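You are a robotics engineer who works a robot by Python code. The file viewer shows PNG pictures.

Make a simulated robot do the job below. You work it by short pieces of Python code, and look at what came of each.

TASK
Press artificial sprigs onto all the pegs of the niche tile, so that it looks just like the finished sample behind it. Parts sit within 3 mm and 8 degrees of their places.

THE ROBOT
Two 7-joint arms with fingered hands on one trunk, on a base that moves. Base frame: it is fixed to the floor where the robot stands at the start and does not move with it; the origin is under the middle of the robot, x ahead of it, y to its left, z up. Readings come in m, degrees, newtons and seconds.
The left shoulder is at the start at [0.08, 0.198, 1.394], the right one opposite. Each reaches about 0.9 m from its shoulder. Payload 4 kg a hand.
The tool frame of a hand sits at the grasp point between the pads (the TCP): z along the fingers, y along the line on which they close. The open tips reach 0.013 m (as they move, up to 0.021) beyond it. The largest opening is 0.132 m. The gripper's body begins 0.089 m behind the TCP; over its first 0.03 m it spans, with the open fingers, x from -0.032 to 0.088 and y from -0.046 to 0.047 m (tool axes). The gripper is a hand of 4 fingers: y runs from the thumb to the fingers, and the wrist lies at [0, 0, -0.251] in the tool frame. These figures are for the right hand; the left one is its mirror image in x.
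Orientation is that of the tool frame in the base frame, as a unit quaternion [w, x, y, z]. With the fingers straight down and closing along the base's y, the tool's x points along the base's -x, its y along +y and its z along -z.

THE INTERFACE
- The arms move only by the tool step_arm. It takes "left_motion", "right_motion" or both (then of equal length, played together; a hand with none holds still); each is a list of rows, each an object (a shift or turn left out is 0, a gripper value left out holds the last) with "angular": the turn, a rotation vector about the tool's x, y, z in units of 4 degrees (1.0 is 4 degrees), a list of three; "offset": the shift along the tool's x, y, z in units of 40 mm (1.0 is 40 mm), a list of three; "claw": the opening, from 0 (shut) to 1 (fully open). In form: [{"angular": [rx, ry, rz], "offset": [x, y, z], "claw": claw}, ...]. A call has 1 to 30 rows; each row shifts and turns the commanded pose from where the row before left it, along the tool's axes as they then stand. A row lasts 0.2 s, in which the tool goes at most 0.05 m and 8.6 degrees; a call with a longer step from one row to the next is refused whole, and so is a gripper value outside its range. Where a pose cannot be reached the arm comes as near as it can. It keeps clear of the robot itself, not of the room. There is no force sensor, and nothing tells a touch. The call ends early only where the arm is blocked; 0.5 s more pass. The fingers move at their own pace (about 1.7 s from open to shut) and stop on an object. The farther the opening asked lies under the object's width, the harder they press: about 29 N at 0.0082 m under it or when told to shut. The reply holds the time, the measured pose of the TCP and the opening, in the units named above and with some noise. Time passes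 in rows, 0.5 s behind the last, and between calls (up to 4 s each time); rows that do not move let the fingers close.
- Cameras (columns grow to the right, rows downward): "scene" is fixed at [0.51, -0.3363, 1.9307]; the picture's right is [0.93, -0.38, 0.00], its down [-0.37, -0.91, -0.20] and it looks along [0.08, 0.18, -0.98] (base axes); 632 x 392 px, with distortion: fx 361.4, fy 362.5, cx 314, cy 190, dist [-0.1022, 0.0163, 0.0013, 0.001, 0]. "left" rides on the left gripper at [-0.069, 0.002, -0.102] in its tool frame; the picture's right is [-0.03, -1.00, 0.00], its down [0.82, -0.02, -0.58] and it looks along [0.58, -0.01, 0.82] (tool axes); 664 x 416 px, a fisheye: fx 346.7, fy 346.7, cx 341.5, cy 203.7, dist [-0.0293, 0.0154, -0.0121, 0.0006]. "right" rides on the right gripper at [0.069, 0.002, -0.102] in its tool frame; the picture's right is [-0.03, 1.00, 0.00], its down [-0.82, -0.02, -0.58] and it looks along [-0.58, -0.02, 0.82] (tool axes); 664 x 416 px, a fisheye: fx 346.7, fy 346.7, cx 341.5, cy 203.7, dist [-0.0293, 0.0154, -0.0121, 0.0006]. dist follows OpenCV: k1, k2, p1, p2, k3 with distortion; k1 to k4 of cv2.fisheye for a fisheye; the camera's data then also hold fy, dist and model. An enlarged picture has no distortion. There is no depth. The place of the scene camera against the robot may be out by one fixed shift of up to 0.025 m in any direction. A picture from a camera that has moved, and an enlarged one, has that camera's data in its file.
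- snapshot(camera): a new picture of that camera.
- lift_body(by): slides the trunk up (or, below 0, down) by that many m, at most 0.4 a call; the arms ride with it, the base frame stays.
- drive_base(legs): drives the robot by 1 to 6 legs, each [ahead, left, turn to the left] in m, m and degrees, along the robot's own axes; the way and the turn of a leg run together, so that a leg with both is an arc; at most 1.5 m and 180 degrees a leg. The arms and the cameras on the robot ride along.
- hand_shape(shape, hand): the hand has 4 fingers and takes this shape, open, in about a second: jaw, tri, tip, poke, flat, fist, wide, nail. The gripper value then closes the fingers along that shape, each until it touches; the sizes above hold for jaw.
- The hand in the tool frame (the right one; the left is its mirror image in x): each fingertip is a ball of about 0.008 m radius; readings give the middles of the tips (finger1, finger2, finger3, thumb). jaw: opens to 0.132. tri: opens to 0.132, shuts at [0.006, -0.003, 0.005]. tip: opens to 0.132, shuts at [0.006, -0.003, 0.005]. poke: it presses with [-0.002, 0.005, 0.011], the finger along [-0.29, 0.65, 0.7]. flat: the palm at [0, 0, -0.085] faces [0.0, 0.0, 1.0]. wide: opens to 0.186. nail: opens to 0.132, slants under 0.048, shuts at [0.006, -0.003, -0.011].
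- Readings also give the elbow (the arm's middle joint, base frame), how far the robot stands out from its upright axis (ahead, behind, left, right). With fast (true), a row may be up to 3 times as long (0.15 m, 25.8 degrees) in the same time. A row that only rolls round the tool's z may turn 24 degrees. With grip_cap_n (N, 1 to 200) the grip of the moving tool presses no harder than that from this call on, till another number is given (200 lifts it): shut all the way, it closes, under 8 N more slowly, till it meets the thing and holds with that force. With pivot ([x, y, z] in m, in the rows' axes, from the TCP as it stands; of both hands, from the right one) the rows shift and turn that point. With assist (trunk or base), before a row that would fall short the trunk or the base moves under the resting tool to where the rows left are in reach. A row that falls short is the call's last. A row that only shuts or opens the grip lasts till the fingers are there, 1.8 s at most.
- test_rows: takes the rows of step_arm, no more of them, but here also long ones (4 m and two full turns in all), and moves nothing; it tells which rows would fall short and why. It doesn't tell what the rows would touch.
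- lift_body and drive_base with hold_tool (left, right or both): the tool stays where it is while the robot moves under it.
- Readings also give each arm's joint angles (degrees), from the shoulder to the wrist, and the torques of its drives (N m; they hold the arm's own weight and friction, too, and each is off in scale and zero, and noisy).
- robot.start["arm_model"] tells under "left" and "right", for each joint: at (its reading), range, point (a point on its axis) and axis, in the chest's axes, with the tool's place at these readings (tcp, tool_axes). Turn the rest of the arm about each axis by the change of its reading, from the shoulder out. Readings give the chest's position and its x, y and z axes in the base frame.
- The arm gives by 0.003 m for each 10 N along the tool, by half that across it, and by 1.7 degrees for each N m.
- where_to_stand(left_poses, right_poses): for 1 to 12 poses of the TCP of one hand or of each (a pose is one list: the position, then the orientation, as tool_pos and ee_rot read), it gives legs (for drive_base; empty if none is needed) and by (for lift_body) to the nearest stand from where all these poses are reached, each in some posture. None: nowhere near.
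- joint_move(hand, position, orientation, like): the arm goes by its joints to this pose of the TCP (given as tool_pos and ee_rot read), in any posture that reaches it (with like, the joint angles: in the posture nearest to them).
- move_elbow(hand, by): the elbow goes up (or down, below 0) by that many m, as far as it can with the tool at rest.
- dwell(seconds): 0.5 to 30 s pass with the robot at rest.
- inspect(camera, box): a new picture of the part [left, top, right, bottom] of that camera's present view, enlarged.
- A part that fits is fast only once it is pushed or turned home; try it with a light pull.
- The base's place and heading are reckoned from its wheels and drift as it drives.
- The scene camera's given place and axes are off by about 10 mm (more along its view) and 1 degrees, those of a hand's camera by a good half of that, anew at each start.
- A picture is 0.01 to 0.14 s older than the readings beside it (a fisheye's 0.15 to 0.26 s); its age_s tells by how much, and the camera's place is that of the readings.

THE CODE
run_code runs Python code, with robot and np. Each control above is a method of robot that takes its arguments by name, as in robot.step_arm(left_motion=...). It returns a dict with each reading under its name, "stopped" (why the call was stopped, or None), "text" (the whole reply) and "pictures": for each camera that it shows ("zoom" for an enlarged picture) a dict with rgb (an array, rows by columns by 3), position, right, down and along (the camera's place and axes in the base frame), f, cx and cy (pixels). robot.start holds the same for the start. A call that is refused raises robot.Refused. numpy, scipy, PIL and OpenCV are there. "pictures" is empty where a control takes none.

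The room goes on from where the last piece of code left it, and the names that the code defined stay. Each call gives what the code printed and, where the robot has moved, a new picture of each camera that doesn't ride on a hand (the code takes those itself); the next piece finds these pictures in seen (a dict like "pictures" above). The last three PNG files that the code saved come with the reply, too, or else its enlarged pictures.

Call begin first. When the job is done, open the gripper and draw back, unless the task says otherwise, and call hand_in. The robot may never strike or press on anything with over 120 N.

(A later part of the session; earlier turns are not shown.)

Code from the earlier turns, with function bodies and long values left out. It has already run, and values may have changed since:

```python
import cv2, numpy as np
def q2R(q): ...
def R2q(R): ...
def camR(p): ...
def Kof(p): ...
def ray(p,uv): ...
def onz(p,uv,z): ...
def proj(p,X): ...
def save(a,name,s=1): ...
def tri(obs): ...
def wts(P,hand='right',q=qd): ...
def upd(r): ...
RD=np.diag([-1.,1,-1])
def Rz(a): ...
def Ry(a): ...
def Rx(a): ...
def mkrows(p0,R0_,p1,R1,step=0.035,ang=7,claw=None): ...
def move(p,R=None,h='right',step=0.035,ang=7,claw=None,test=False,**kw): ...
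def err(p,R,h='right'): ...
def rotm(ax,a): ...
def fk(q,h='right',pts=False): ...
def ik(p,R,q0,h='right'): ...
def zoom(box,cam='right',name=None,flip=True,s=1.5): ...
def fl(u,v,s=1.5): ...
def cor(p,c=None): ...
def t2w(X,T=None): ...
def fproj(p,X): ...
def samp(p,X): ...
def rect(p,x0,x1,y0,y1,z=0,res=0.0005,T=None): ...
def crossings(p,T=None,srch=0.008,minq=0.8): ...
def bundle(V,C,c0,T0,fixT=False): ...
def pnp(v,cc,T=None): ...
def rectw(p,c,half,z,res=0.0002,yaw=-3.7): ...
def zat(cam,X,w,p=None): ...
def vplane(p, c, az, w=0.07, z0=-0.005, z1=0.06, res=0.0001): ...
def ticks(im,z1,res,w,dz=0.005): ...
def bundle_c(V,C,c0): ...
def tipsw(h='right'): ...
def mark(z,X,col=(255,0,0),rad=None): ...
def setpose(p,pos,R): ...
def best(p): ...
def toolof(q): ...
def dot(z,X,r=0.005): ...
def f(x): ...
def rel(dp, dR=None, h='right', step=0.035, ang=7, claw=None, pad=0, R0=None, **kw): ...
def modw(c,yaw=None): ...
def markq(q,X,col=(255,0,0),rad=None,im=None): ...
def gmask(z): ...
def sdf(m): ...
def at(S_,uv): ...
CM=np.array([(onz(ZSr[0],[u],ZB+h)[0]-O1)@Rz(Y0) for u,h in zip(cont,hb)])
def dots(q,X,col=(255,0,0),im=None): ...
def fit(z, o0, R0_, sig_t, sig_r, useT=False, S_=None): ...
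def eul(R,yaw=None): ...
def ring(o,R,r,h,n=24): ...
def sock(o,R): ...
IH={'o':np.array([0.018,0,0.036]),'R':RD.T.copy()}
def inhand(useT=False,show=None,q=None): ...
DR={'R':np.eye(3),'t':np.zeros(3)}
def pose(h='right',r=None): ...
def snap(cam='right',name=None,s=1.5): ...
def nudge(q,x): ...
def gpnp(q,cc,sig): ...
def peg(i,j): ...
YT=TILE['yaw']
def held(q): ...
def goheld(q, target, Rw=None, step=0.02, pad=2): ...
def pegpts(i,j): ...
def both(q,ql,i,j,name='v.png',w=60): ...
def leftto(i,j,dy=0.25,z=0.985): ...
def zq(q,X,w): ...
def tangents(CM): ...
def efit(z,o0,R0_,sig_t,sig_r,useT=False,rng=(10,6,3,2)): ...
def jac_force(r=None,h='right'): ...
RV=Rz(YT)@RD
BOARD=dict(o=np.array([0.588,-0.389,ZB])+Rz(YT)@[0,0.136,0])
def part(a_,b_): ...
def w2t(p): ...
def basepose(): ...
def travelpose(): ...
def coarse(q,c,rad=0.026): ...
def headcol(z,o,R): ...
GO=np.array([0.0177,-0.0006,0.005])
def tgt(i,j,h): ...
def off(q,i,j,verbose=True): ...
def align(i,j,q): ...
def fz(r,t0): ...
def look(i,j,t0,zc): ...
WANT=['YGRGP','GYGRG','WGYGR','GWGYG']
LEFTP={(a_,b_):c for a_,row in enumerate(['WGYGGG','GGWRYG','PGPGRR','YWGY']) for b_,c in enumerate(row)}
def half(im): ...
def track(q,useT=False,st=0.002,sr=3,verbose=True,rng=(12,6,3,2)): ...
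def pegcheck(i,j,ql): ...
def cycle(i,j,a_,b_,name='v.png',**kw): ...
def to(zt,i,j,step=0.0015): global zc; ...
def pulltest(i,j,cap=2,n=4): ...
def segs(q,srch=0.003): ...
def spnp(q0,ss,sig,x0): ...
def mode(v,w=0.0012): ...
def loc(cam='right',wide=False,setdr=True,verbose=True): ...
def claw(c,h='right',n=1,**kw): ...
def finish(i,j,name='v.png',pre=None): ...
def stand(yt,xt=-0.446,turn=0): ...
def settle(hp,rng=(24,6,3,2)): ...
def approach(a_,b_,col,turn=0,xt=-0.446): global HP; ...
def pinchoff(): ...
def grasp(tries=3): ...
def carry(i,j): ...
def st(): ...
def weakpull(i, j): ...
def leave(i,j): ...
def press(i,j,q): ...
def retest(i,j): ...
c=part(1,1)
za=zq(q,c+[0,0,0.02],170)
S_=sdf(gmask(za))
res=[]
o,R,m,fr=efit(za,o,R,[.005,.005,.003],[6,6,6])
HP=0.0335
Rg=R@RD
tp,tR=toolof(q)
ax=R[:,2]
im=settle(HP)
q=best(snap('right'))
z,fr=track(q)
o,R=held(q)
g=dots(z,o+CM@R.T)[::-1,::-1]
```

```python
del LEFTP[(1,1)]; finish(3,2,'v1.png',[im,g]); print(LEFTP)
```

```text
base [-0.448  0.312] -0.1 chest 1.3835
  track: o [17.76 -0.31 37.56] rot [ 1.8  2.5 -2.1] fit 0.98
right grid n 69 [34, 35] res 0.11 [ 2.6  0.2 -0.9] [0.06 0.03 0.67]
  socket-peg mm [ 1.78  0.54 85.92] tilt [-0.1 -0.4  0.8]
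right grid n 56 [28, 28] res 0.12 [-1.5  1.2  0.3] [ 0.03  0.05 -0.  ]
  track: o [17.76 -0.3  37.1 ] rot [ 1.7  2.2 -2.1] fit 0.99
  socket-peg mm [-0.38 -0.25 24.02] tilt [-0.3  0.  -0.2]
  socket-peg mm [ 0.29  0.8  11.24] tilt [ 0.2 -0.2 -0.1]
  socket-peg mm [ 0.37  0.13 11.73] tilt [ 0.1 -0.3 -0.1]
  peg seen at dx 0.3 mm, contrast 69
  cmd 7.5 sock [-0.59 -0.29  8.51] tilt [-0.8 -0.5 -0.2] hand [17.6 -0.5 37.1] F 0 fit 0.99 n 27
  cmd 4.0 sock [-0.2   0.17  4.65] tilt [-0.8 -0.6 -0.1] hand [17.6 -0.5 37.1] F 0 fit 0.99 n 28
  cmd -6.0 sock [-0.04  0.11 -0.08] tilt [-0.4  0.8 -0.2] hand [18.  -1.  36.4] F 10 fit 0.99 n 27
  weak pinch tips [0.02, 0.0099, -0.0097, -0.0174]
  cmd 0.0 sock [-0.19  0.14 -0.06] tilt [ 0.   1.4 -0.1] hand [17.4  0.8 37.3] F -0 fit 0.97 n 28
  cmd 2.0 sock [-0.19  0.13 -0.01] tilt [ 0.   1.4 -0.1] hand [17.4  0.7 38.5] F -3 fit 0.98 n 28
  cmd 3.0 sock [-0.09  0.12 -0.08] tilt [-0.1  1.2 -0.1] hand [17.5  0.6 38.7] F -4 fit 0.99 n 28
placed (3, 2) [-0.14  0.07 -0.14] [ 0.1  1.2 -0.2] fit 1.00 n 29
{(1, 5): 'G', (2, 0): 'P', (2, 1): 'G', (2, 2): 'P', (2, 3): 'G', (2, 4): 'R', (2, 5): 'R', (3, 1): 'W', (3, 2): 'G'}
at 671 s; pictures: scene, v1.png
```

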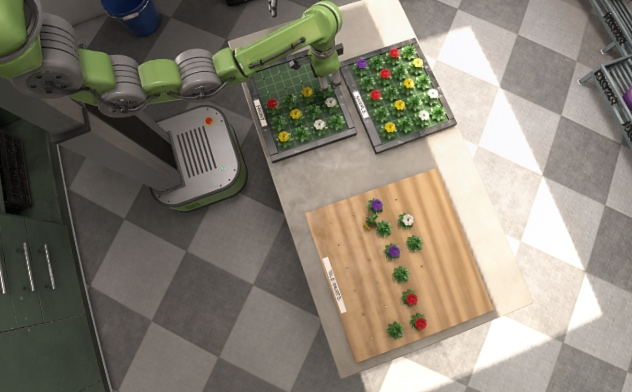

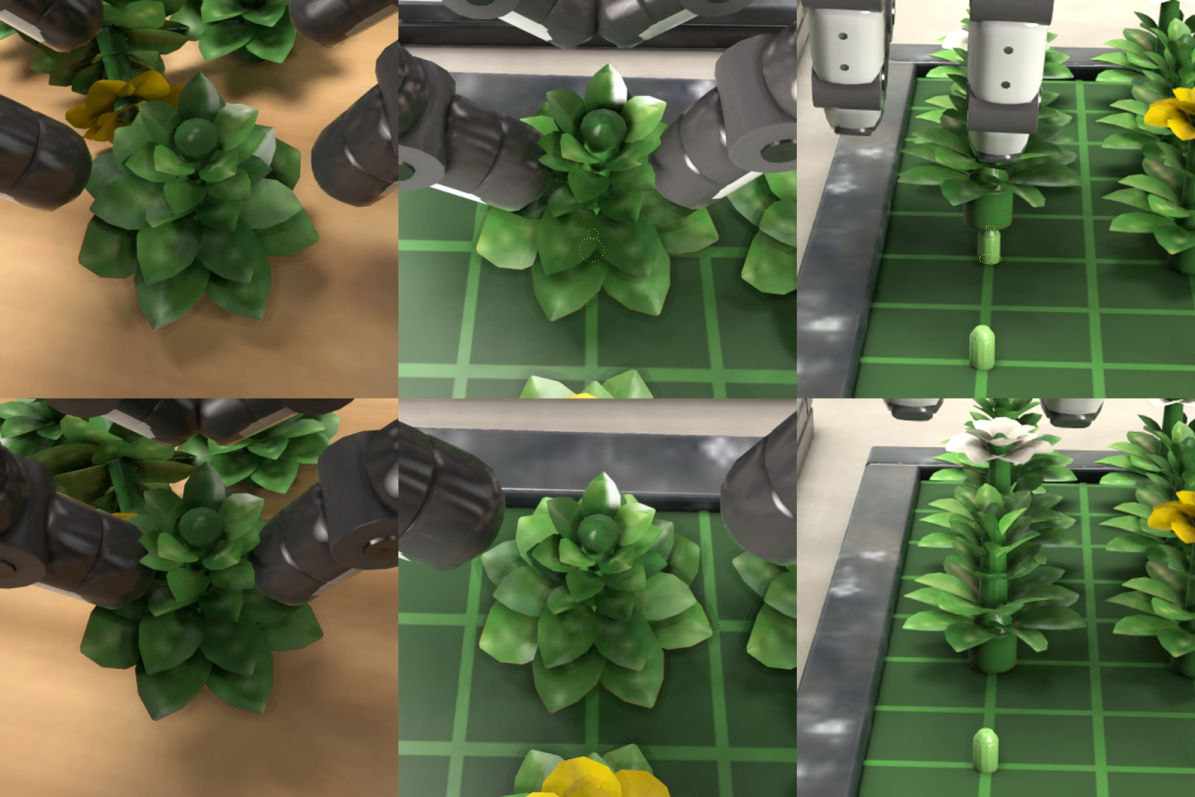

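```python
def approach(a_,b_,col,turn=0,xt=-0.446,minfr=0.8):
    global HP
    HP=0.0335 if col=='G' else 0.0318; Rg=RV
    travelpose(); c=part(a_,b_); stand(w2t(c)[1],xt,turn)
    claw(0.037/0.132,grip_cap_n=15)
    move(c+Rz(YT)@[-0.04,0,0.085]-Rg@GO,Rg,step=0.03); upd(robot.dwell(seconds=0.5))
    q=best(snap('right')); sc,o=coarse(q,c); z=zq(q,o+[0,0,0.022],150)
    o,R,m,fr=efit(z,o,Rz(YT),[.003,.003,.0008],[1,1,3]); n,rgb=headcol(z,o,R)
    print('found',n,rgb.round(),'score %.2f'%sc,'shift',((o-c)*1000).round(1),'rot',eul(R,YT).round(1),'res %.2f %.2f'%(m,fr))
    im0=dots(z,o+CM@R.T)[::-1,::-1]
    if n!=col or fr<minfr or np.abs(eul(R,YT)[:2]).max()>3: save(im0,'v.png'); raise RuntimeError('sprig not as expected')
    BOARD['o'][:2]+=(o-c)[:2]
    Rg=Rz(eul(R,YT)[2])@Rg; tp,tR=toolof(q)
    t=move(o+[0,0,0.025]-Rg@GO,Rg,test=True)
    if not t.startswith('every'): raise RuntimeError(t)
    rel(o+[0,0,0.066]-Rg@GO-tp,dR=Rg@tR.T,step=0.02,ang=4,R0=tR)
    rel([0,0,HP+0.001-0.066],step=0.008,pad=2)
    IH['R']=Rg.T@R; IH['o']=GO-IH['R']@[0,0,HP]
    return [im0,settle(HP)]
cycle(0,3,1,5,'v1.png')
cycle(1,3,2,5,'v2.png')
cycle(2,3,2,3,'v3.png')
```

```text
=== peg (0, 3) G from (1, 5)
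base [-0.449 -0.424] -0.8 chest 1.3768
found G [59. 97. 42.] score 1.98 shift [ 6.3 -3.3 -0.2] rot [-0.2  0.2 -0.2] res 0.24 1.00
  pinch off [-0.97  0.83 -2.99] fit 1.00
  pinch off [-0.96  1.07 -2.01] fit 1.00
  pinch off [-0.07  0.37  0.32] fit 1.00
  track: o [16.79 -1.21 36.81] rot [-1.1  1.5 -0.2] fit 0.98
  tips [0.0182, 0.0171, 0.0055] [0.0188, -0.0159, 0.0051] axis off pinch -1.2
  track: o [16.82 -1.17 36.8 ] rot [-1.2  1.9 -0.3] fit 0.99
  height over board 10.7 axis off pinch -1.4
base [-0.439  0.364] -0.9 chest 1.3787
  track: o [16.72 -0.93 36.56] rot [-0.8  2.5  0.1] fit 0.96
right grid n 42 [20, 22] res 0.06 [-11.8   0.8   0.2] [-0.01 -0.01  1.29]
  socket-peg mm [-8.99  1.4  84.83] tilt [ 0.3 -0.2  1.3]
right grid n 48 [20, 28] res 0.10 [ 1.2 -0.7  0.3] [0.   0.03 0.06]
  track: o [16.69 -0.79 36.2 ] rot [-0.4  2.5  0.3] fit 0.95
  socket-peg mm [-1.12 -0.34 22.44] tilt [0.3 0.1 0.5]
  socket-peg mm [ 0.84  0.67 13.37] tilt [-0.4 -0.2  0. ]
  socket-peg mm [ 1.49 -0.3  13.75] tilt [-0.4 -0.2 -0. ]
  socket-peg mm [ 0.64 -0.67 13.36] tilt [-0.5 -0.2 -0. ]
  socket-peg mm [ 0.43 -0.47 13.53] tilt [-0.5 -0.2 -0. ]
left grid: too few 30 0
  peg seen at dx -1.2 mm, contrast 89
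  cmd 7.5 sock [-0.43 -0.21  8.11] tilt [-0.2 -0.6  0. ] hand [16.4 -0.9 36.2] F 0 fit 0.96 n 25
  cmd 4.0 sock [-0.17 -0.18  4.45] tilt [ 0.3 -1.8  0.2] hand [15.7 -0.6 36.3] F 0 fit 0.97 n 23
  cmd -6.0 sock [-0.14 -0.13  0.06] tilt [-0.   0.4  0.2] hand [16.8 -1.  35.9] F 11 fit 0.98 n 22
  weak pinch tips [0.0181, 0.0098, -0.0104, -0.0168]
  cmd 0.0 sock [-0.11 -0.21 -0.04] tilt [-0.2  1.   0.5] hand [15.1 -0.9 36.7] F -0 fit 0.92 n 29
  cmd 2.0 sock [-0.08  0.02  1.81] tilt [-0.4  2.7  0.3] hand [15.7 -0.8 36.4] F -0 fit 0.93 n 25
Traceback (most recent call last):
  File "code48", line 18, in cycle
    finish(i,j,name,[ims[1],g])
    ~~~~~~^^^^^^^^^^^^^^^^^^^^^
  File "code55", line 11, in finish
    im3=press(i,j,q)
  File "code63", line 40, in press
    claw(0.026/0.132,grip_cap_n=6); weakpull(i,j)
                                    ~~~~~~~~^^^^^
  File "code63", line 14, in weakpull
    if d2[2]>max(d[2],0)+0.8: raise RuntimeError('came off in the pull')
                              ^^^^^^^^^^^^^^^^^^^^^^^^^^^^^^^^^^^^^^^^^^
RuntimeError: came off in the pull
at 713 s; pictures: scene, 1448_zoom.png, 1452_zoom.png, 1455_zoom.png
```

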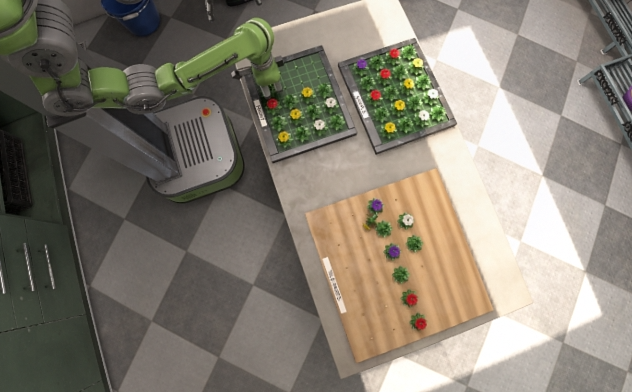

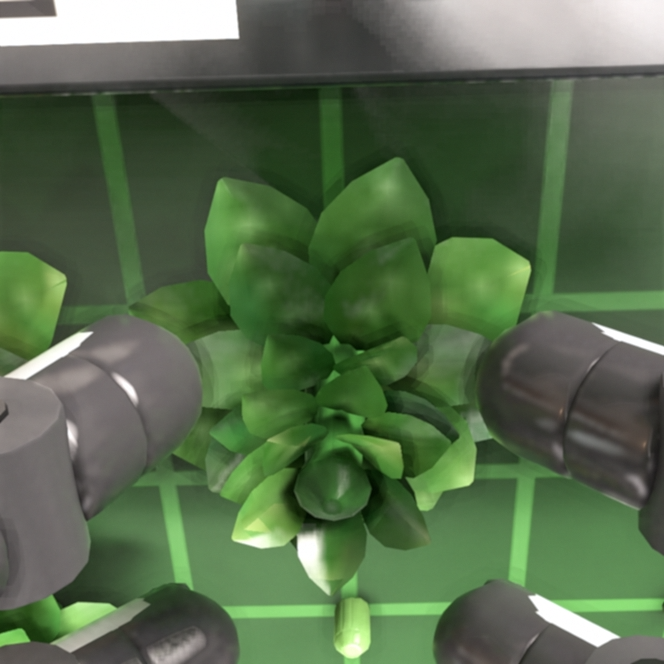

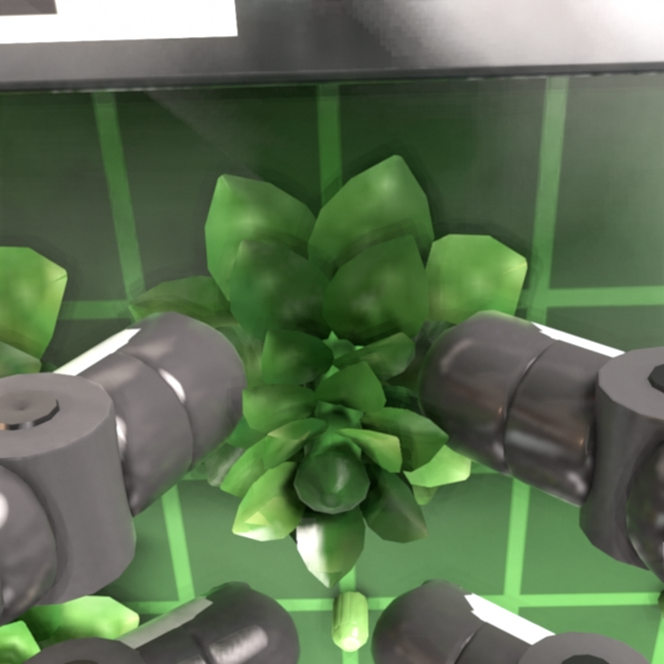

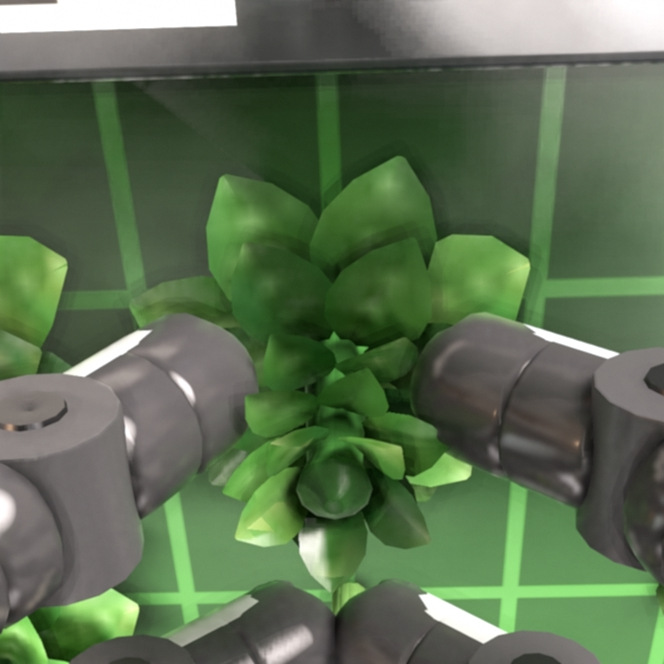

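```python
def align(i,j,q):
    track(q,verbose=False); off(q,i,j)
    goheld(q,tgt(i,j,0.06),Rz(YT)@Ry(1.0),step=0.012,pad=0); rel([0,0,-0.036],step=0.01,pad=2)
    q=loc(); track(q); off(q,i,j)
    goheld(q,tgt(i,j,0.0135),Rz(YT)@Ry(1.0),step=0.005)
    for it in range(4):
        q=loc(verbose=False); z,fr=track(q,verbose=False); d=off(q,i,j)
        if fr<0.6 or q['n']<3: both(q,loc('left'),i,j,w=50); raise RuntimeError('poor view %s %s'%(fr,q['n']))
        if np.hypot(*d[:2])<0.8 or it==3: break
        # correct on a way up and down, so that the joints do not stick
        rel(-Rz(YT)@np.r_[d[:2],0]*0.0006+[0,0,0.006],step=0.006); rel([0,0,-0.006],step=0.003,pad=2)
    return q
def again(i,j):
    global HP
    claw(0.029/0.132,grip_cap_n=6); upd(robot.dwell(seconds=0.5)); HP=0.033 if WANT[i][j]=='G' else 0.0318; settle(HP)
    claw(0.0,grip_cap_n=6); claw(0,grip_cap_n=14,n=2); q=loc(); track(q); print('pinch off',pinchoff())
    rel([0,0,0.012],step=0.003); rel([0,0,0.046],step=0.012,pad=3)
    q=loc(); z,fr=track(q); assert fr>0.7
    q=align(i,j,q); return press(i,j,q)
save(half(again(0,3)),'v.png')
```

```text
pinch off [ 3.22  0.02 -1.17] fit 0.98
  pinch off [ 2.49  0.02 -0.73] fit 0.98
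  pinch off [ 0.83  0.4  -0.15] fit 0.99
  pinch off [-0.3   0.55  0.63] fit 0.99
right grid n 59 [27, 32] res 0.07 [ 1.2 -0.4  0.3] [-0.03 -0.01  0.06]
  track: o [19.72 -0.79 36.89] rot [1.9 3.8 3.4] fit 0.99
pinch off 0.38025788969196045
right grid n 48 [22, 26] res 0.08 [ 1.5 -1.  -0. ] [ 0.06 -0.02  0.01]
  track: o [19.51 -0.9  37.17] rot [2.1 3.9 3.8] fit 0.95
  socket-peg mm [ 0.81 -0.72 58.12] tilt [2.1 1.4 3.5]
right grid n 44 [21, 23] res 0.09 [0.1 0.4 0.6] [ 0.   -0.    0.07]
  track: o [19.62 -0.91 37.01] rot [2.  4.2 4. ] fit 0.98
  socket-peg mm [-0.65  0.12 24.3 ] tilt [0.1 1.6 0. ]
  socket-peg mm [ 0.71 -0.12 13.04] tilt [-0.3  0.7  0.1]
  cmd 7.5 sock [ 0.03 -0.36  8.06] tilt [-0.1  0.8  0. ] hand [19.7 -0.9 36.9] F 0 fit 0.99 n 25
  cmd 4.0 sock [ 0.05 -0.2   4.61] tilt [ 0.1  1.6 -0.2] hand [20.3 -0.7 36.9] F -0 fit 0.99 n 23
  cmd -6.0 sock [-0.27  0.04  0.12] tilt [-0.3  1.2  0.2] hand [20.  -1.6 36.3] F 8 fit 0.99 n 25
  weak pinch tips [0.0181, 0.0082, -0.0097, -0.0189]
  cmd 0.0 sock [-0.32  0.13  0.28] tilt [-0.1  1.1  0.2] hand [19.6 -0.7 37.1] F 0 fit 0.98 n 21
  cmd 2.0 sock [-0.3   0.12  0.32] tilt [-0.1  1.1  0.2] hand [19.6 -0.7 37.8] F -3 fit 0.99 n 24
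  cmd 3.0 sock [-0.16  0.04  0.18] tilt [-0.1  0.9  0.2] hand [20.1 -0.7 38.7] F -2 fit 1.00 n 25
placed (0, 3) [-0.15  0.13  0.23] [0.  0.7 0.2] fit 1.00 n 33
left grid: too few 29 0
at 736 s; pictures: scene, v.png
```

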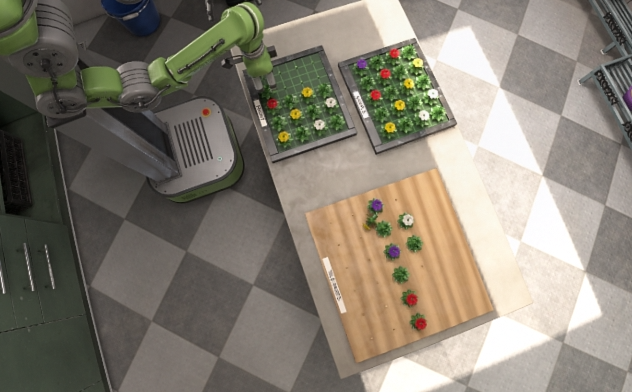

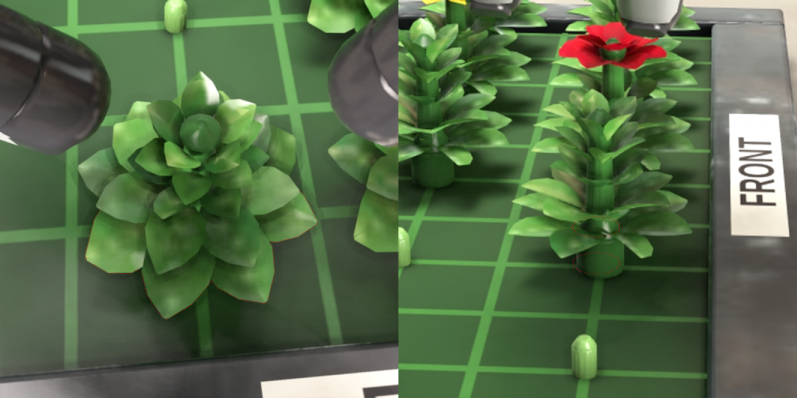

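```python
move(peg(0,2)+[0,0,0.085]-RV@GO,RV,step=0.02); upd(robot.dwell(seconds=0.5)); im=retest(0,2); save(half(im),'v1.png')
```

```text
weak pinch tips [0.0186, 0.0091, -0.0082, -0.0194]
  cmd 0.0 sock [0.06 0.14 0.07] tilt [0.3 0.5 0.6] hand [16.7 -0.1 37.5] F -1 fit 0.97 n 17
  cmd 2.0 sock [0.02 0.09 0.03] tilt [0.2 0.6 0.6] hand [17.2 -0.5 37.8] F -4 fit 0.97 n 16
  cmd 3.0 sock [0.04 0.06 0.08] tilt [0.1 0.6 0.6] hand [17.2 -0.5 38.2] F -4 fit 0.97 n 17
placed (0, 2) [0.03 0.2  0.17] [0.3 0.8 0.6] fit 0.99 n 19
left grid: too few 31 0
at 746 s; pictures: scene, v1.png
```

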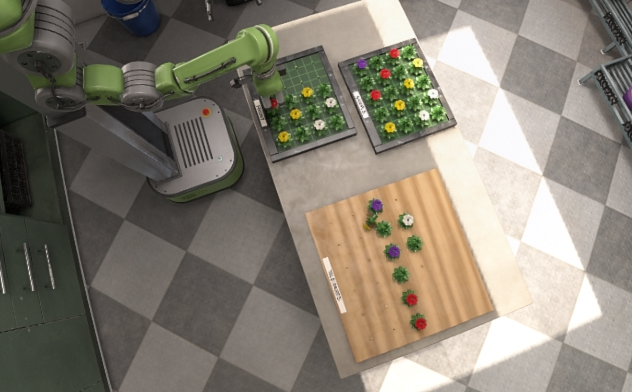

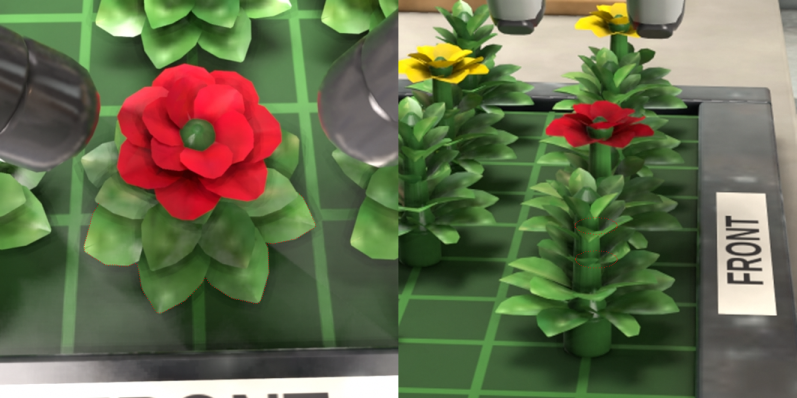

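```python
def loc(cam='right',wide=False,setdr=True,verbose=True):
    q0=best(snap(cam)); x=np.zeros(6); q0['n']=0
    sig=np.r_[[0.01 if wide else 0.0015]*2,0.0007,np.radians([0.09,0.09,1.0 if wide else 0.15])]
    for sr in ((0.0135,0.004,0.002) if wide else (0.005,0.002)):
        ss=segs(nudge(q0,x),sr); d0=[a[3] for a in ss if a[0]==0]; d1=[a[3] for a in ss if a[0]==1]
        if len(d0)<2 or (len(d1)<2 and cam!='left'):
            print(cam,'grid: too few',len(d0),len(d1)); return q0
        if sr>0.0045: x[:3]-=Rz(YT)@[mode(d0),mode(d1) if len(d1)>1 else 0,0]
        x,r,AX=spnp(q0,ss,sig,x)
    q=nudge(q0,x); ns=[int(((r<0.6)&(AX==k)).sum()) for k in (0,1)]; q['n']=ns[0] if cam=='left' else min(ns); q['ss']=[a for a,rr in zip(ss,r) if rr<0.6]
    if verbose: print(cam,'grid n',len(ss),ns,'res %.2f'%np.median(r),(x[:3]*1000).round(1),np.degrees(x[3:]).round(2))
    if wide and setdr and q['n']>=3:
        Rd=Rz(np.degrees(x[5])); p0=q0['position']; td=p0+[x[0],x[1],0]-Rd@p0
        DR['R']=Rd@DR['R']; DR['t']=Rd@DR['t']+td
    return q
_carry=carry
def carry(i,j):
    q=_carry(i,j); dx,ct=pegcheck(i,j,loc('left',verbose=False))
    if ct<35: save(q['rgb'][::-1,::-1],'v.png',1.5); raise RuntimeError('no peg there')
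    return q
cycle(1,3,2,5,'v2.png')
cycle(2,3,2,3,'v3.png')
```

```text
=== peg (1, 3) R from (2, 5)
base [-0.442 -0.435] -0.2 chest 1.3725
found R [120.  10.  20.] score 1.98 shift [-7.8  2.7 -0.9] rot [ 0.1  0.6 -0.2] res 0.25 1.00
  pinch off [ 0.86 -1.58  1.03] fit 0.99
  pinch off [ 1.04 -1.22  0.9 ] fit 0.99
  pinch off [-0.36  0.53  0.02] fit 1.00
  track: o [19.03 -0.98 36.81] rot [-1.1  0.7 -1.4] fit 1.00
  tips [0.0187, 0.0183, 0.0051] [0.0182, -0.0149, 0.0051] axis off pinch 1.4
  track: o [18.69 -0.44 36.18] rot [-0.3 -0.4 -3.5] fit 1.00
  height over board 12.0 axis off pinch 1.7
base [-0.448  0.367] -0.6 chest 1.3768
  track: o [18.74 -0.42 36.13] rot [-0.7 -0.5 -3.9] fit 0.94
right grid n 62 [30, 32] res 0.10 [ 1.8  1.3 -0.1] [0.03 0.08 1.39]
  peg seen at dx 0.2 mm, contrast 76
  socket-peg mm [ 1.25  2.79 86.25] tilt [ 0.2 -0.1  1.5]
right grid n 43 [21, 22] res 0.07 [-1.1  0.1  1. ] [0.02 0.03 0.06]
  track: o [18.87 -0.39 35.78] rot [-0.6 -0.6 -4. ] fit 1.00
  socket-peg mm [-0.44 -0.64 24.21] tilt [-0.1  0.9 -0.3]
  socket-peg mm [-1.1   0.32 13.21] tilt [-0.2  0.7  0.3]
  socket-peg mm [ 0.41  0.52 13.34] tilt [-0.1  0.7  0.2]
  peg seen at dx 0.2 mm, contrast 70
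  cmd 7.5 sock [-0.21  0.52  7.4 ] tilt [-0.1  0.5  0.2] hand [18.7 -0.4 35.7] F 1 fit 1.00 n 22
  cmd 4.0 sock [-0.23  0.45  3.75] tilt [-0.1  0.6  0.2] hand [18.8 -0.4 35.7] F 0 fit 0.99 n 21
  cmd -6.0 sock [0.   0.21 0.08] tilt [0.  0.7 0.2] hand [19.  -0.5 35.6] F 10 fit 0.99 n 24
  weak pinch tips [0.0193, 0.0116, -0.0105, -0.0198]
  weak pinch tips [0.018, 0.0068, -0.0059, -0.0176]
  cmd 0.0 sock [-0.03  0.13  0.06] tilt [0.1 0.8 0.1] hand [18.3 -1.8 37.1] F -1 fit 0.99 n 24
  cmd 2.0 sock [-0.04  0.17  0.06] tilt [0.3 0.7 0.2] hand [18.1 -1.4 37.5] F -2 fit 1.00 n 23
  cmd 3.0 sock [0.03 0.18 0.09] tilt [0.3 0.5 0.2] hand [17.7 -1.  38.7] F -4 fit 1.00 n 22
placed (1, 3) [-0.04  0.27  0.04] [0.5 0.8 0.2] fit 1.00 n 30
=== peg (2, 3) G from (2, 3)
base [-0.446 -0.297] 0.3 chest 1.3761
found G [63. 98. 45.] score 1.99 shift [ 4.5 -6.6 -0.1] rot [-0.1  0.4 -0.2] res 0.25 1.00
  pinch off [0.79 1.81 0.27] fit 1.00
  pinch off [0.16 0.63 0.  ] fit 1.00
  pinch off [ 0.44  0.05 -0.  ] fit 1.00
  track: o [17.27 -1.18 39.25] rot [ 1.5  2.2 -0. ] fit 0.99
  tips [0.0188, 0.0155, 0.0038] [0.0185, -0.0163, 0.0038] axis off pinch -1.2
  track: o [16.98 -0.9  39.35] rot [ 1.4  2.1 -0.1] fit 0.99
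  height over board 11.7 axis off pinch -1.5
base [-0.449  0.357] -0.3 chest 1.377
  track: o [16.63 -0.88 39.15] rot [1.3 1.7 0.3] fit 0.96
right grid n 55 [27, 28] res 0.08 [-3.4  1.9  0.2] [ 0.04 -0.01  1.18]
  peg seen at dx 0.3 mm, contrast 79
  socket-peg mm [-3.6   3.18 85.2 ] tilt [-0.  -0.1  0.9]
right grid n 36 [18, 18] res 0.07 [0.9 0.7 0. ] [ 0.02  0.05 -0.02]
  track: o [16.76 -0.88 38.88] rot [1.3 2.1 0.4] fit 0.98
  socket-peg mm [ 0.88 -0.1  23.23] tilt [0.1 1.4 0.4]
  socket-peg mm [-0.01 -0.55 14.44] tilt [-0.2  1.  -0.1]
  peg seen at dx 0.3 mm, contrast 88
  cmd 7.5 sock [-0.01 -0.29  7.31] tilt [ 0.4  1.1 -0.1] hand [16.9 -0.5 38.8] F 0 fit 0.99 n 18
  cmd 4.0 sock [-0.01 -0.23  4.41] tilt [ 0.3  1.4 -0.1] hand [17.1 -0.5 38.8] F 0 fit 0.99 n 21
  cmd -6.0 sock [-0.08  0.15 -0.05] tilt [-0.   1.1 -0.2] hand [16.9 -0.5 37.6] F 9 fit 0.98 n 17
  weak pinch tips [0.0201, 0.0082, -0.0077, -0.0177]
  cmd 0.0 sock [-0.35  0.22  0.2 ] tilt [ 0.1  1.  -0.1] hand [17.5  1.1 37.5] F -0 fit 0.97 n 18
  cmd 2.0 sock [-0.09  0.17  0.02] tilt [ 0.   1.  -0.1] hand [17.3  0.9 38.3] F -3 fit 0.98 n 17
  cmd 3.0 sock [-0.09  0.17 -0.02] tilt [ 0.   1.1 -0.2] hand [17.4  0.9 39.3] F -3 fit 0.98 n 15
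placed (2, 3) [-0.03  0.15 -0.05] [ 0.1  0.8 -0.2] fit 1.00 n 20
at 831 s; pictures: scene, v2.png, v3.png
```

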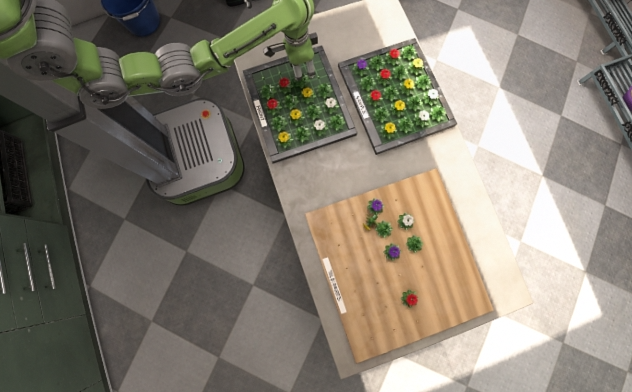

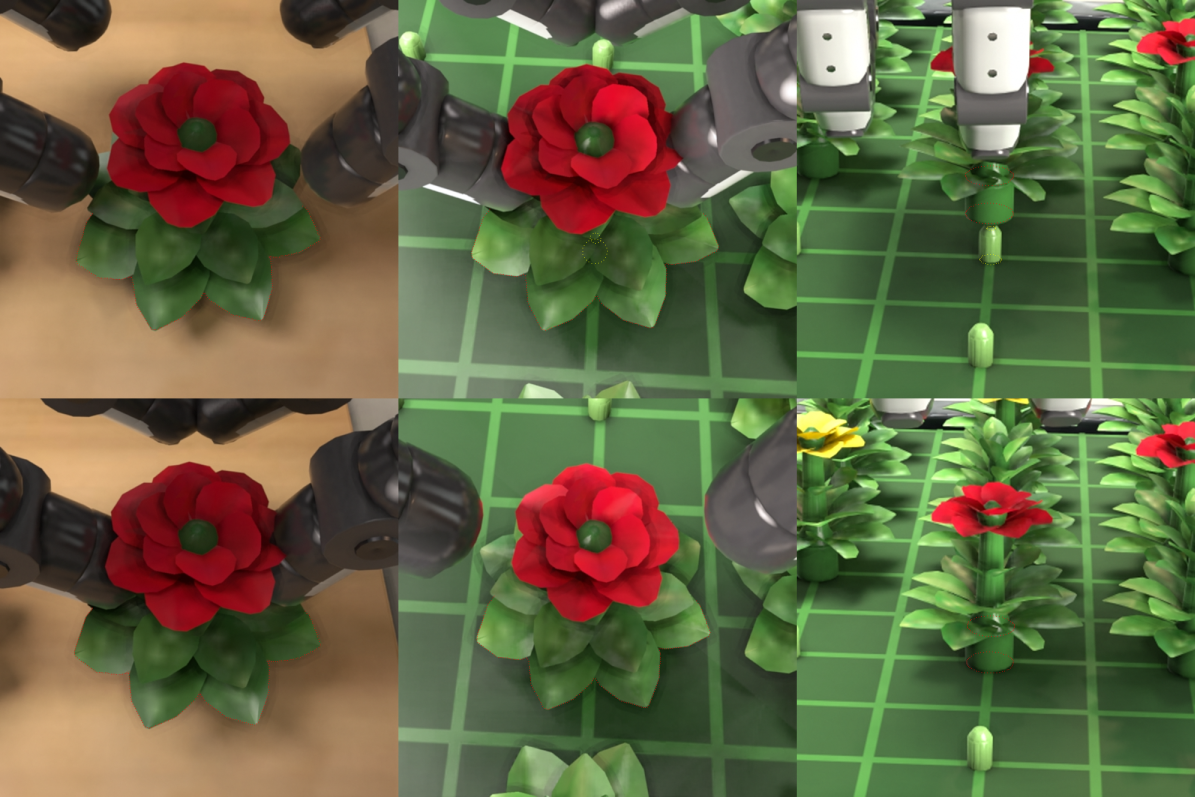

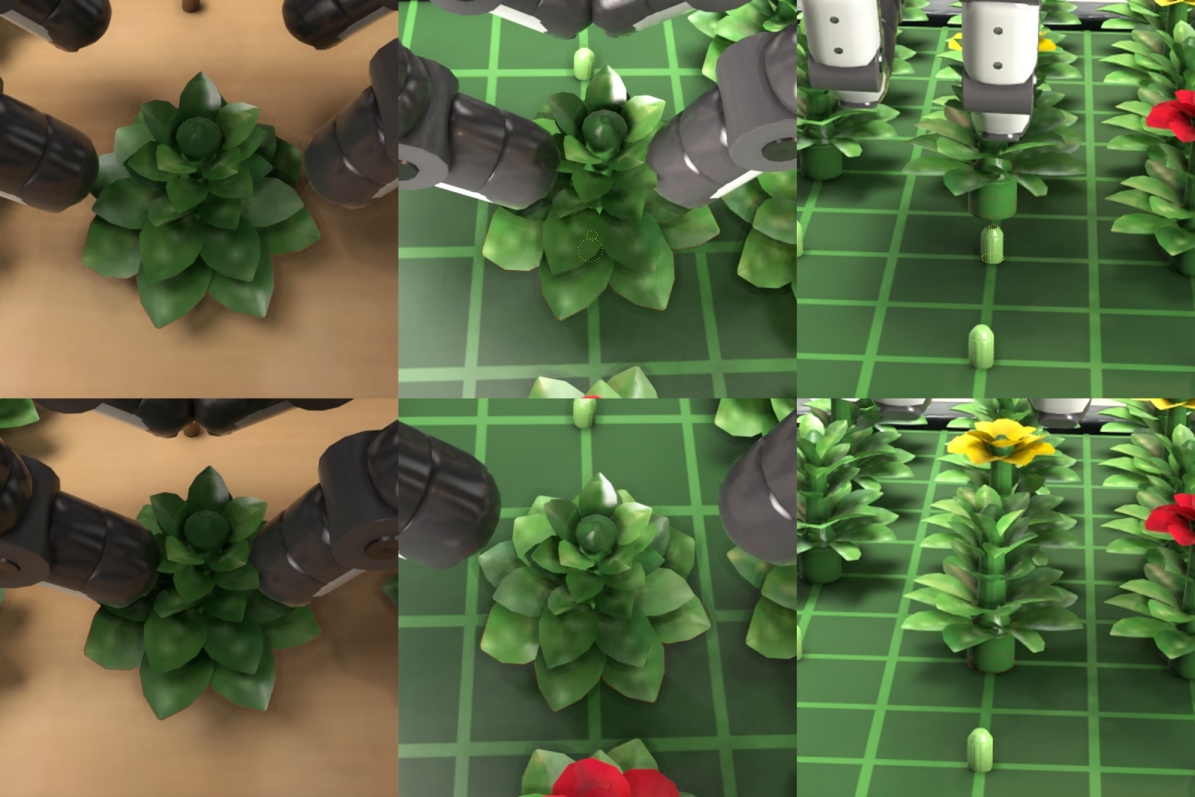

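```python
travelpose(); c=part(2,0); stand(w2t(c)[1]-0.03); claw(0.06/0.132,grip_cap_n=15)
cy=part(1.55,0.45)+[0,0,0.02]
move(cy+Rz(YT)@[0.02,0,0.085],RV); upd(robot.dwell(seconds=0.5)); q1=best(snap('right')); za=zq(q1,cy,190)
sc,o=coarse(q1,part(2,1),0.015); z=zq(q1,o+[0,0,0.022],150); o,R,m,fr=efit(z,o,Rz(YT),[.003,.003,.0008],[1,1,3]); print('green',(o-part(2,1))*1000,eul(R,YT),fr)
ql=best(snap('left')); zl=zq(ql,cy,100)
save(za['rgb'][::-1,::-1],'v1.png',1.5); save(zl['rgb'][::-1,::-1],'v2.png',1.5)
```

```text
base [-0.452 -0.131] -0.7 chest 1.3768
green [ 3.0844  8.4087 -0.6636] [ 0.4668 -0.0536  0.3059] 0.984375
at 839 s; pictures: scene, v1.png, v2.png
```

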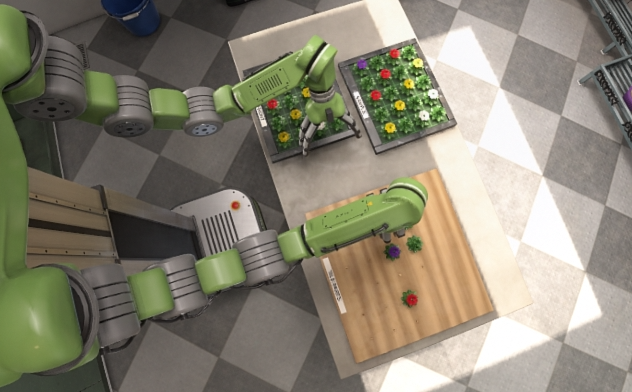

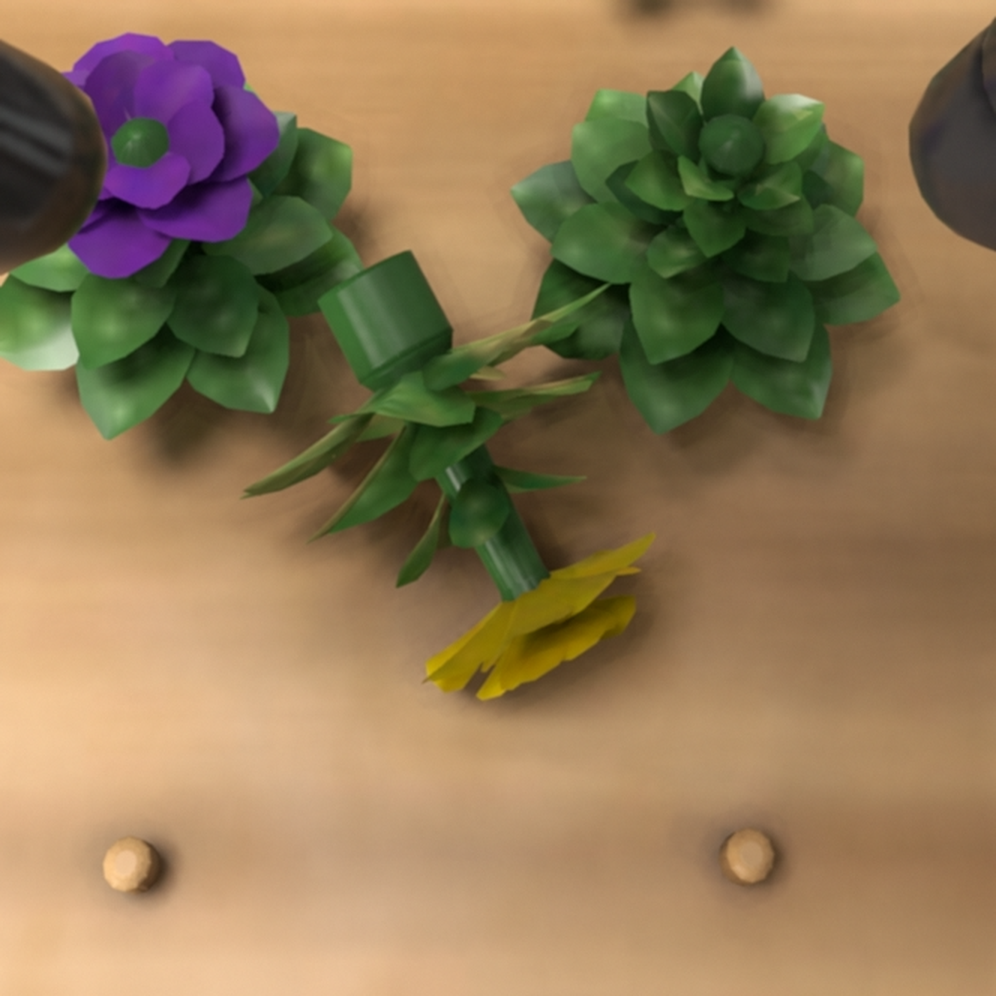

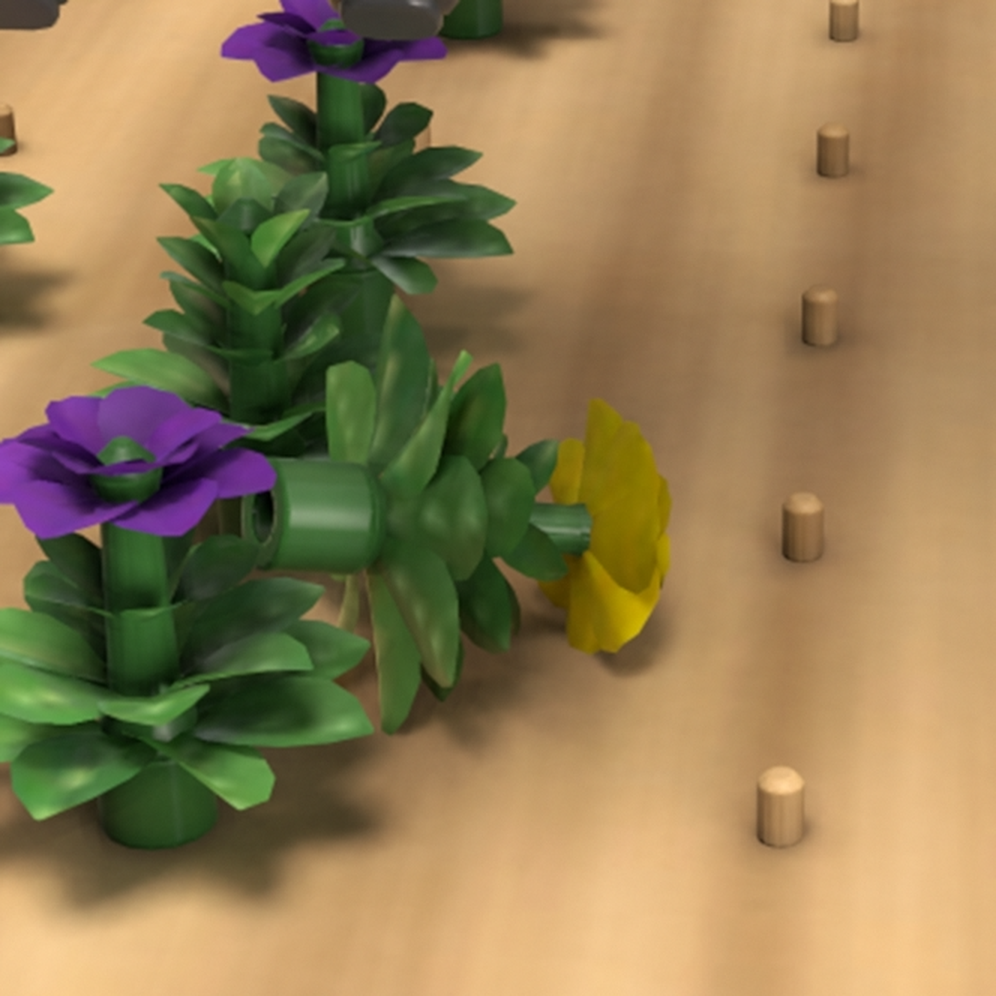

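```python
def fz_(u,v,s=1.5): return [663-(u+0.5)/s+0.5,663-(v+0.5)/s+0.5]
BOARD['o'][:2]+=(o-part(2,1))[:2]
A_,e1=tri([(za,fz_(365,278)),(zl,fz_(262,514))]); B_,e2=tri([(za,fz_(527,586)),(zl,fz_(586,527))])
axY=(B_-A_)/np.linalg.norm(B_-A_); print(e1,e2,np.linalg.norm(B_-A_),Rz(-YT)@axY,np.degrees(np.arcsin(axY[2])))
for nm,c in (('purple',part(2,0)),('green',part(2,1))): print(nm,Rz(-YT)@(A_-c)*1000,Rz(-YT)@(B_-c)*1000)
def frame_from_axis(ax):
    x=np.array([0,0,1.])-ax*ax[2]; x/=np.linalg.norm(x); return np.array([x,np.cross(ax,x),ax]).T
RY=frame_from_axis(axY)
def body(o,R): return np.vstack([sock(o,R),ring(o,R,0.026,0.0147,48),ring(o,R,0.016,0.044,36),ring(o,R,0.003,0.04,12)])
save(np.hstack([dots(za,body(A_,RY))[::-1,::-1],dots(zl,body(A_,RY))[::-1,::-1]]),'v.png')
# clearance of the fingers to the lying sprig, by the hand's yaw
def fingerpts(half,x):
    P=[]
    for s_ in (1,-1):
        k=np.array([[x,s_*half,0.005],[x,s_*(half+0.0165),-0.010],[x,s_*(half*0.6+0.035),-0.042]])
        P+= [k[0]+(k[1]-k[0])*t for t in np.linspace(0,1,5)]+[k[1]+(k[2]-k[1])*t for t in np.linspace(0,1,6)]
    return np.array(P)
def dist_sprig(X,o,R):
    L=(X-o)@R; r=np.hypot(L[:,0],L[:,1]); z=L[:,2]; d=[]
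    for rr,z0,z1 in ((0.0065,0,0.012),(0.025,0.012,0.018),(0.021,0.018,0.0235),(0.0095,0.02,0.045),(0.015,0.0415,0.047)):
        d.append(np.hypot(np.maximum(r-rr,0),np.maximum(np.maximum(z0-z,z-z1),0)))
    return np.min(d,0)
for nm,c in (('purple',part(2,0)),('green',part(2,1))):
    out=[]
    for yw in (-45,-30,-15,0,15,30,45):
        Rg=Rz(YT+yw)@RD; tp=c+[0,0,0.032]-Rg@GO; X=tp+np.vstack([fingerpts(h_,x) for h_ in (0.026,0.017) for x in (0.018,-0.018)])@Rg.T
        out.append((yw,round((dist_sprig(X,A_,RY).min()-0.0085)*1000,1)))
    print(nm,out)
```

```text
[0.00031464173250392964, 0.0003146417325039232] [0.0004087004726217939, 0.00040870047262172926] 0.04029838745130798 [-0.8501 -0.4655 -0.2462] -14.253730560391832
purple [ -8.3561 -24.4456  24.5004] [-42.6135 -43.2057  14.5783]
green [-8.3561 43.5544 24.5004] [-42.6135  24.7943  14.5783]
purple [(-45, np.float64(-8.5)), (-30, np.float64(-6.8)), (-15, np.float64(-5.4)), (0, np.float64(-0.2)), (15, np.float64(5.8)), (30, np.float64(11.9)), (45, np.float64(16.0))]
green [(-45, np.float64(12.6)), (-30, np.float64(8.8)), (-15, np.float64(4.8)), (0, np.float64(0.6)), (15, np.float64(-3.7)), (30, np.float64(-8.5)), (45, np.float64(-8.5))]
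at 839 s; pictures: v.png
```

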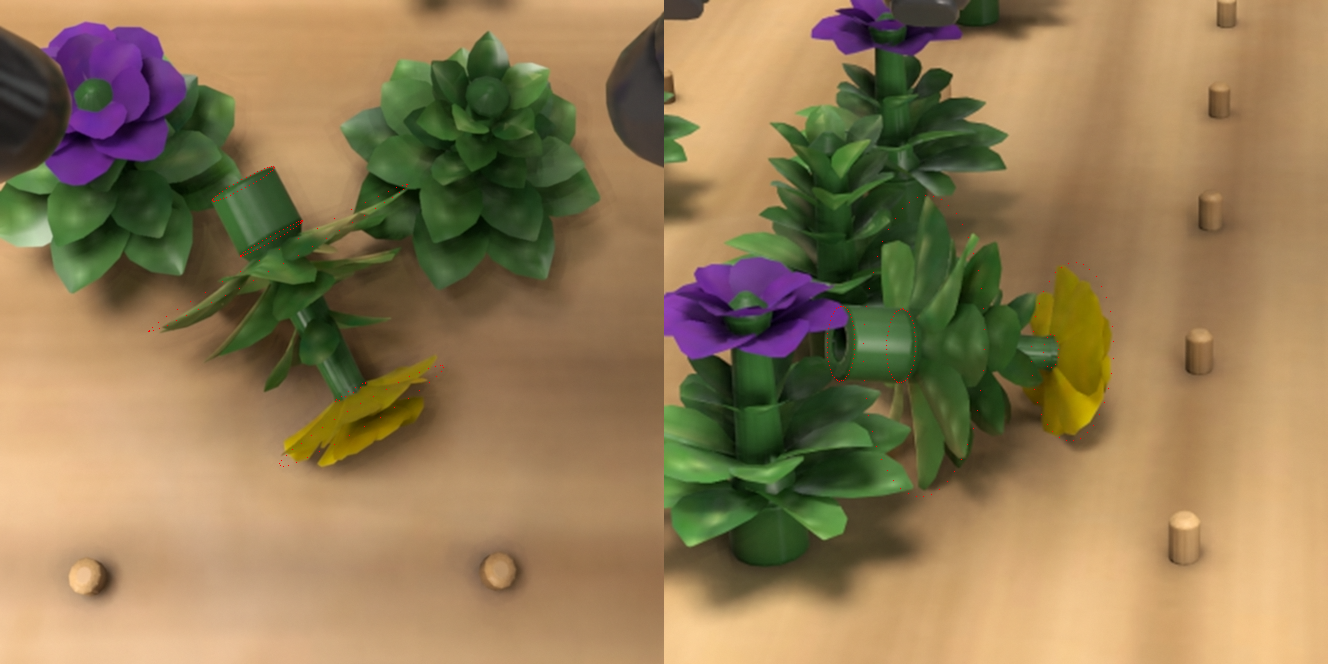

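```python
def approach(a_,b_,col,turn=0,xt=-0.446,minfr=0.8,yaw=0,drive=True):
    global HP
    HP=0.0335 if col=='G' else 0.0318; Rg=Rz(yaw)@RV
    travelpose(); c=part(a_,b_)
    if drive: stand(w2t(c)[1],xt,turn)
    claw(0.037/0.132,grip_cap_n=15)
    move(c+Rz(YT+yaw)@[-0.04,0,0.085]-Rg@GO,Rg,step=0.03); upd(robot.dwell(seconds=0.5))
    q=best(snap('right')); sc,o=coarse(q,c); z=zq(q,o+[0,0,0.022],150)
    o,R,m,fr=efit(z,o,Rz(YT),[.003,.003,.0008],[1,1,3]); n,rgb=headcol(z,o,R)
    print('found',n,rgb.round(),'score %.2f'%sc,'shift',((o-c)*1000).round(1),'rot',eul(R,YT).round(1),'res %.2f %.2f'%(m,fr))
    im0=dots(z,o+CM@R.T)[::-1,::-1]
    if n!=col or fr<minfr or np.abs(eul(R,YT)[:2]).max()>3: save(im0,'v.png'); raise RuntimeError('sprig not as expected')
    BOARD['o'][:2]+=(o-c)[:2]
    Rg=Rz(eul(R,YT)[2])@Rg; tp,tR=toolof(q)
    t=move(o+[0,0,0.025]-Rg@GO,Rg,test=True)
    if not t.startswith('every'): raise RuntimeError(t)
    rel(o+[0,0,0.066]-Rg@GO-tp,dR=Rg@tR.T,step=0.02,ang=4,R0=tR)
    rel([0,0,HP+0.001-0.066],step=0.008,pad=2)
    IH['R']=Rg.T@R; IH['o']=GO-IH['R']@[0,0,HP]
    return [im0,settle(HP)]
ims=approach(2,0,'P',yaw=15,minfr=0.6,drive=False); save(np.hstack(ims),'v.png')
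```

```text
found P [102.  45. 134.] score 1.57 shift [0.7 0.6 0.2] rot [-0.1  0.3  4.7] res 0.21 0.92
  pinch off [-0.2   0.17 -0.62] fit 0.97
at 846 s; pictures: scene, v.png
```

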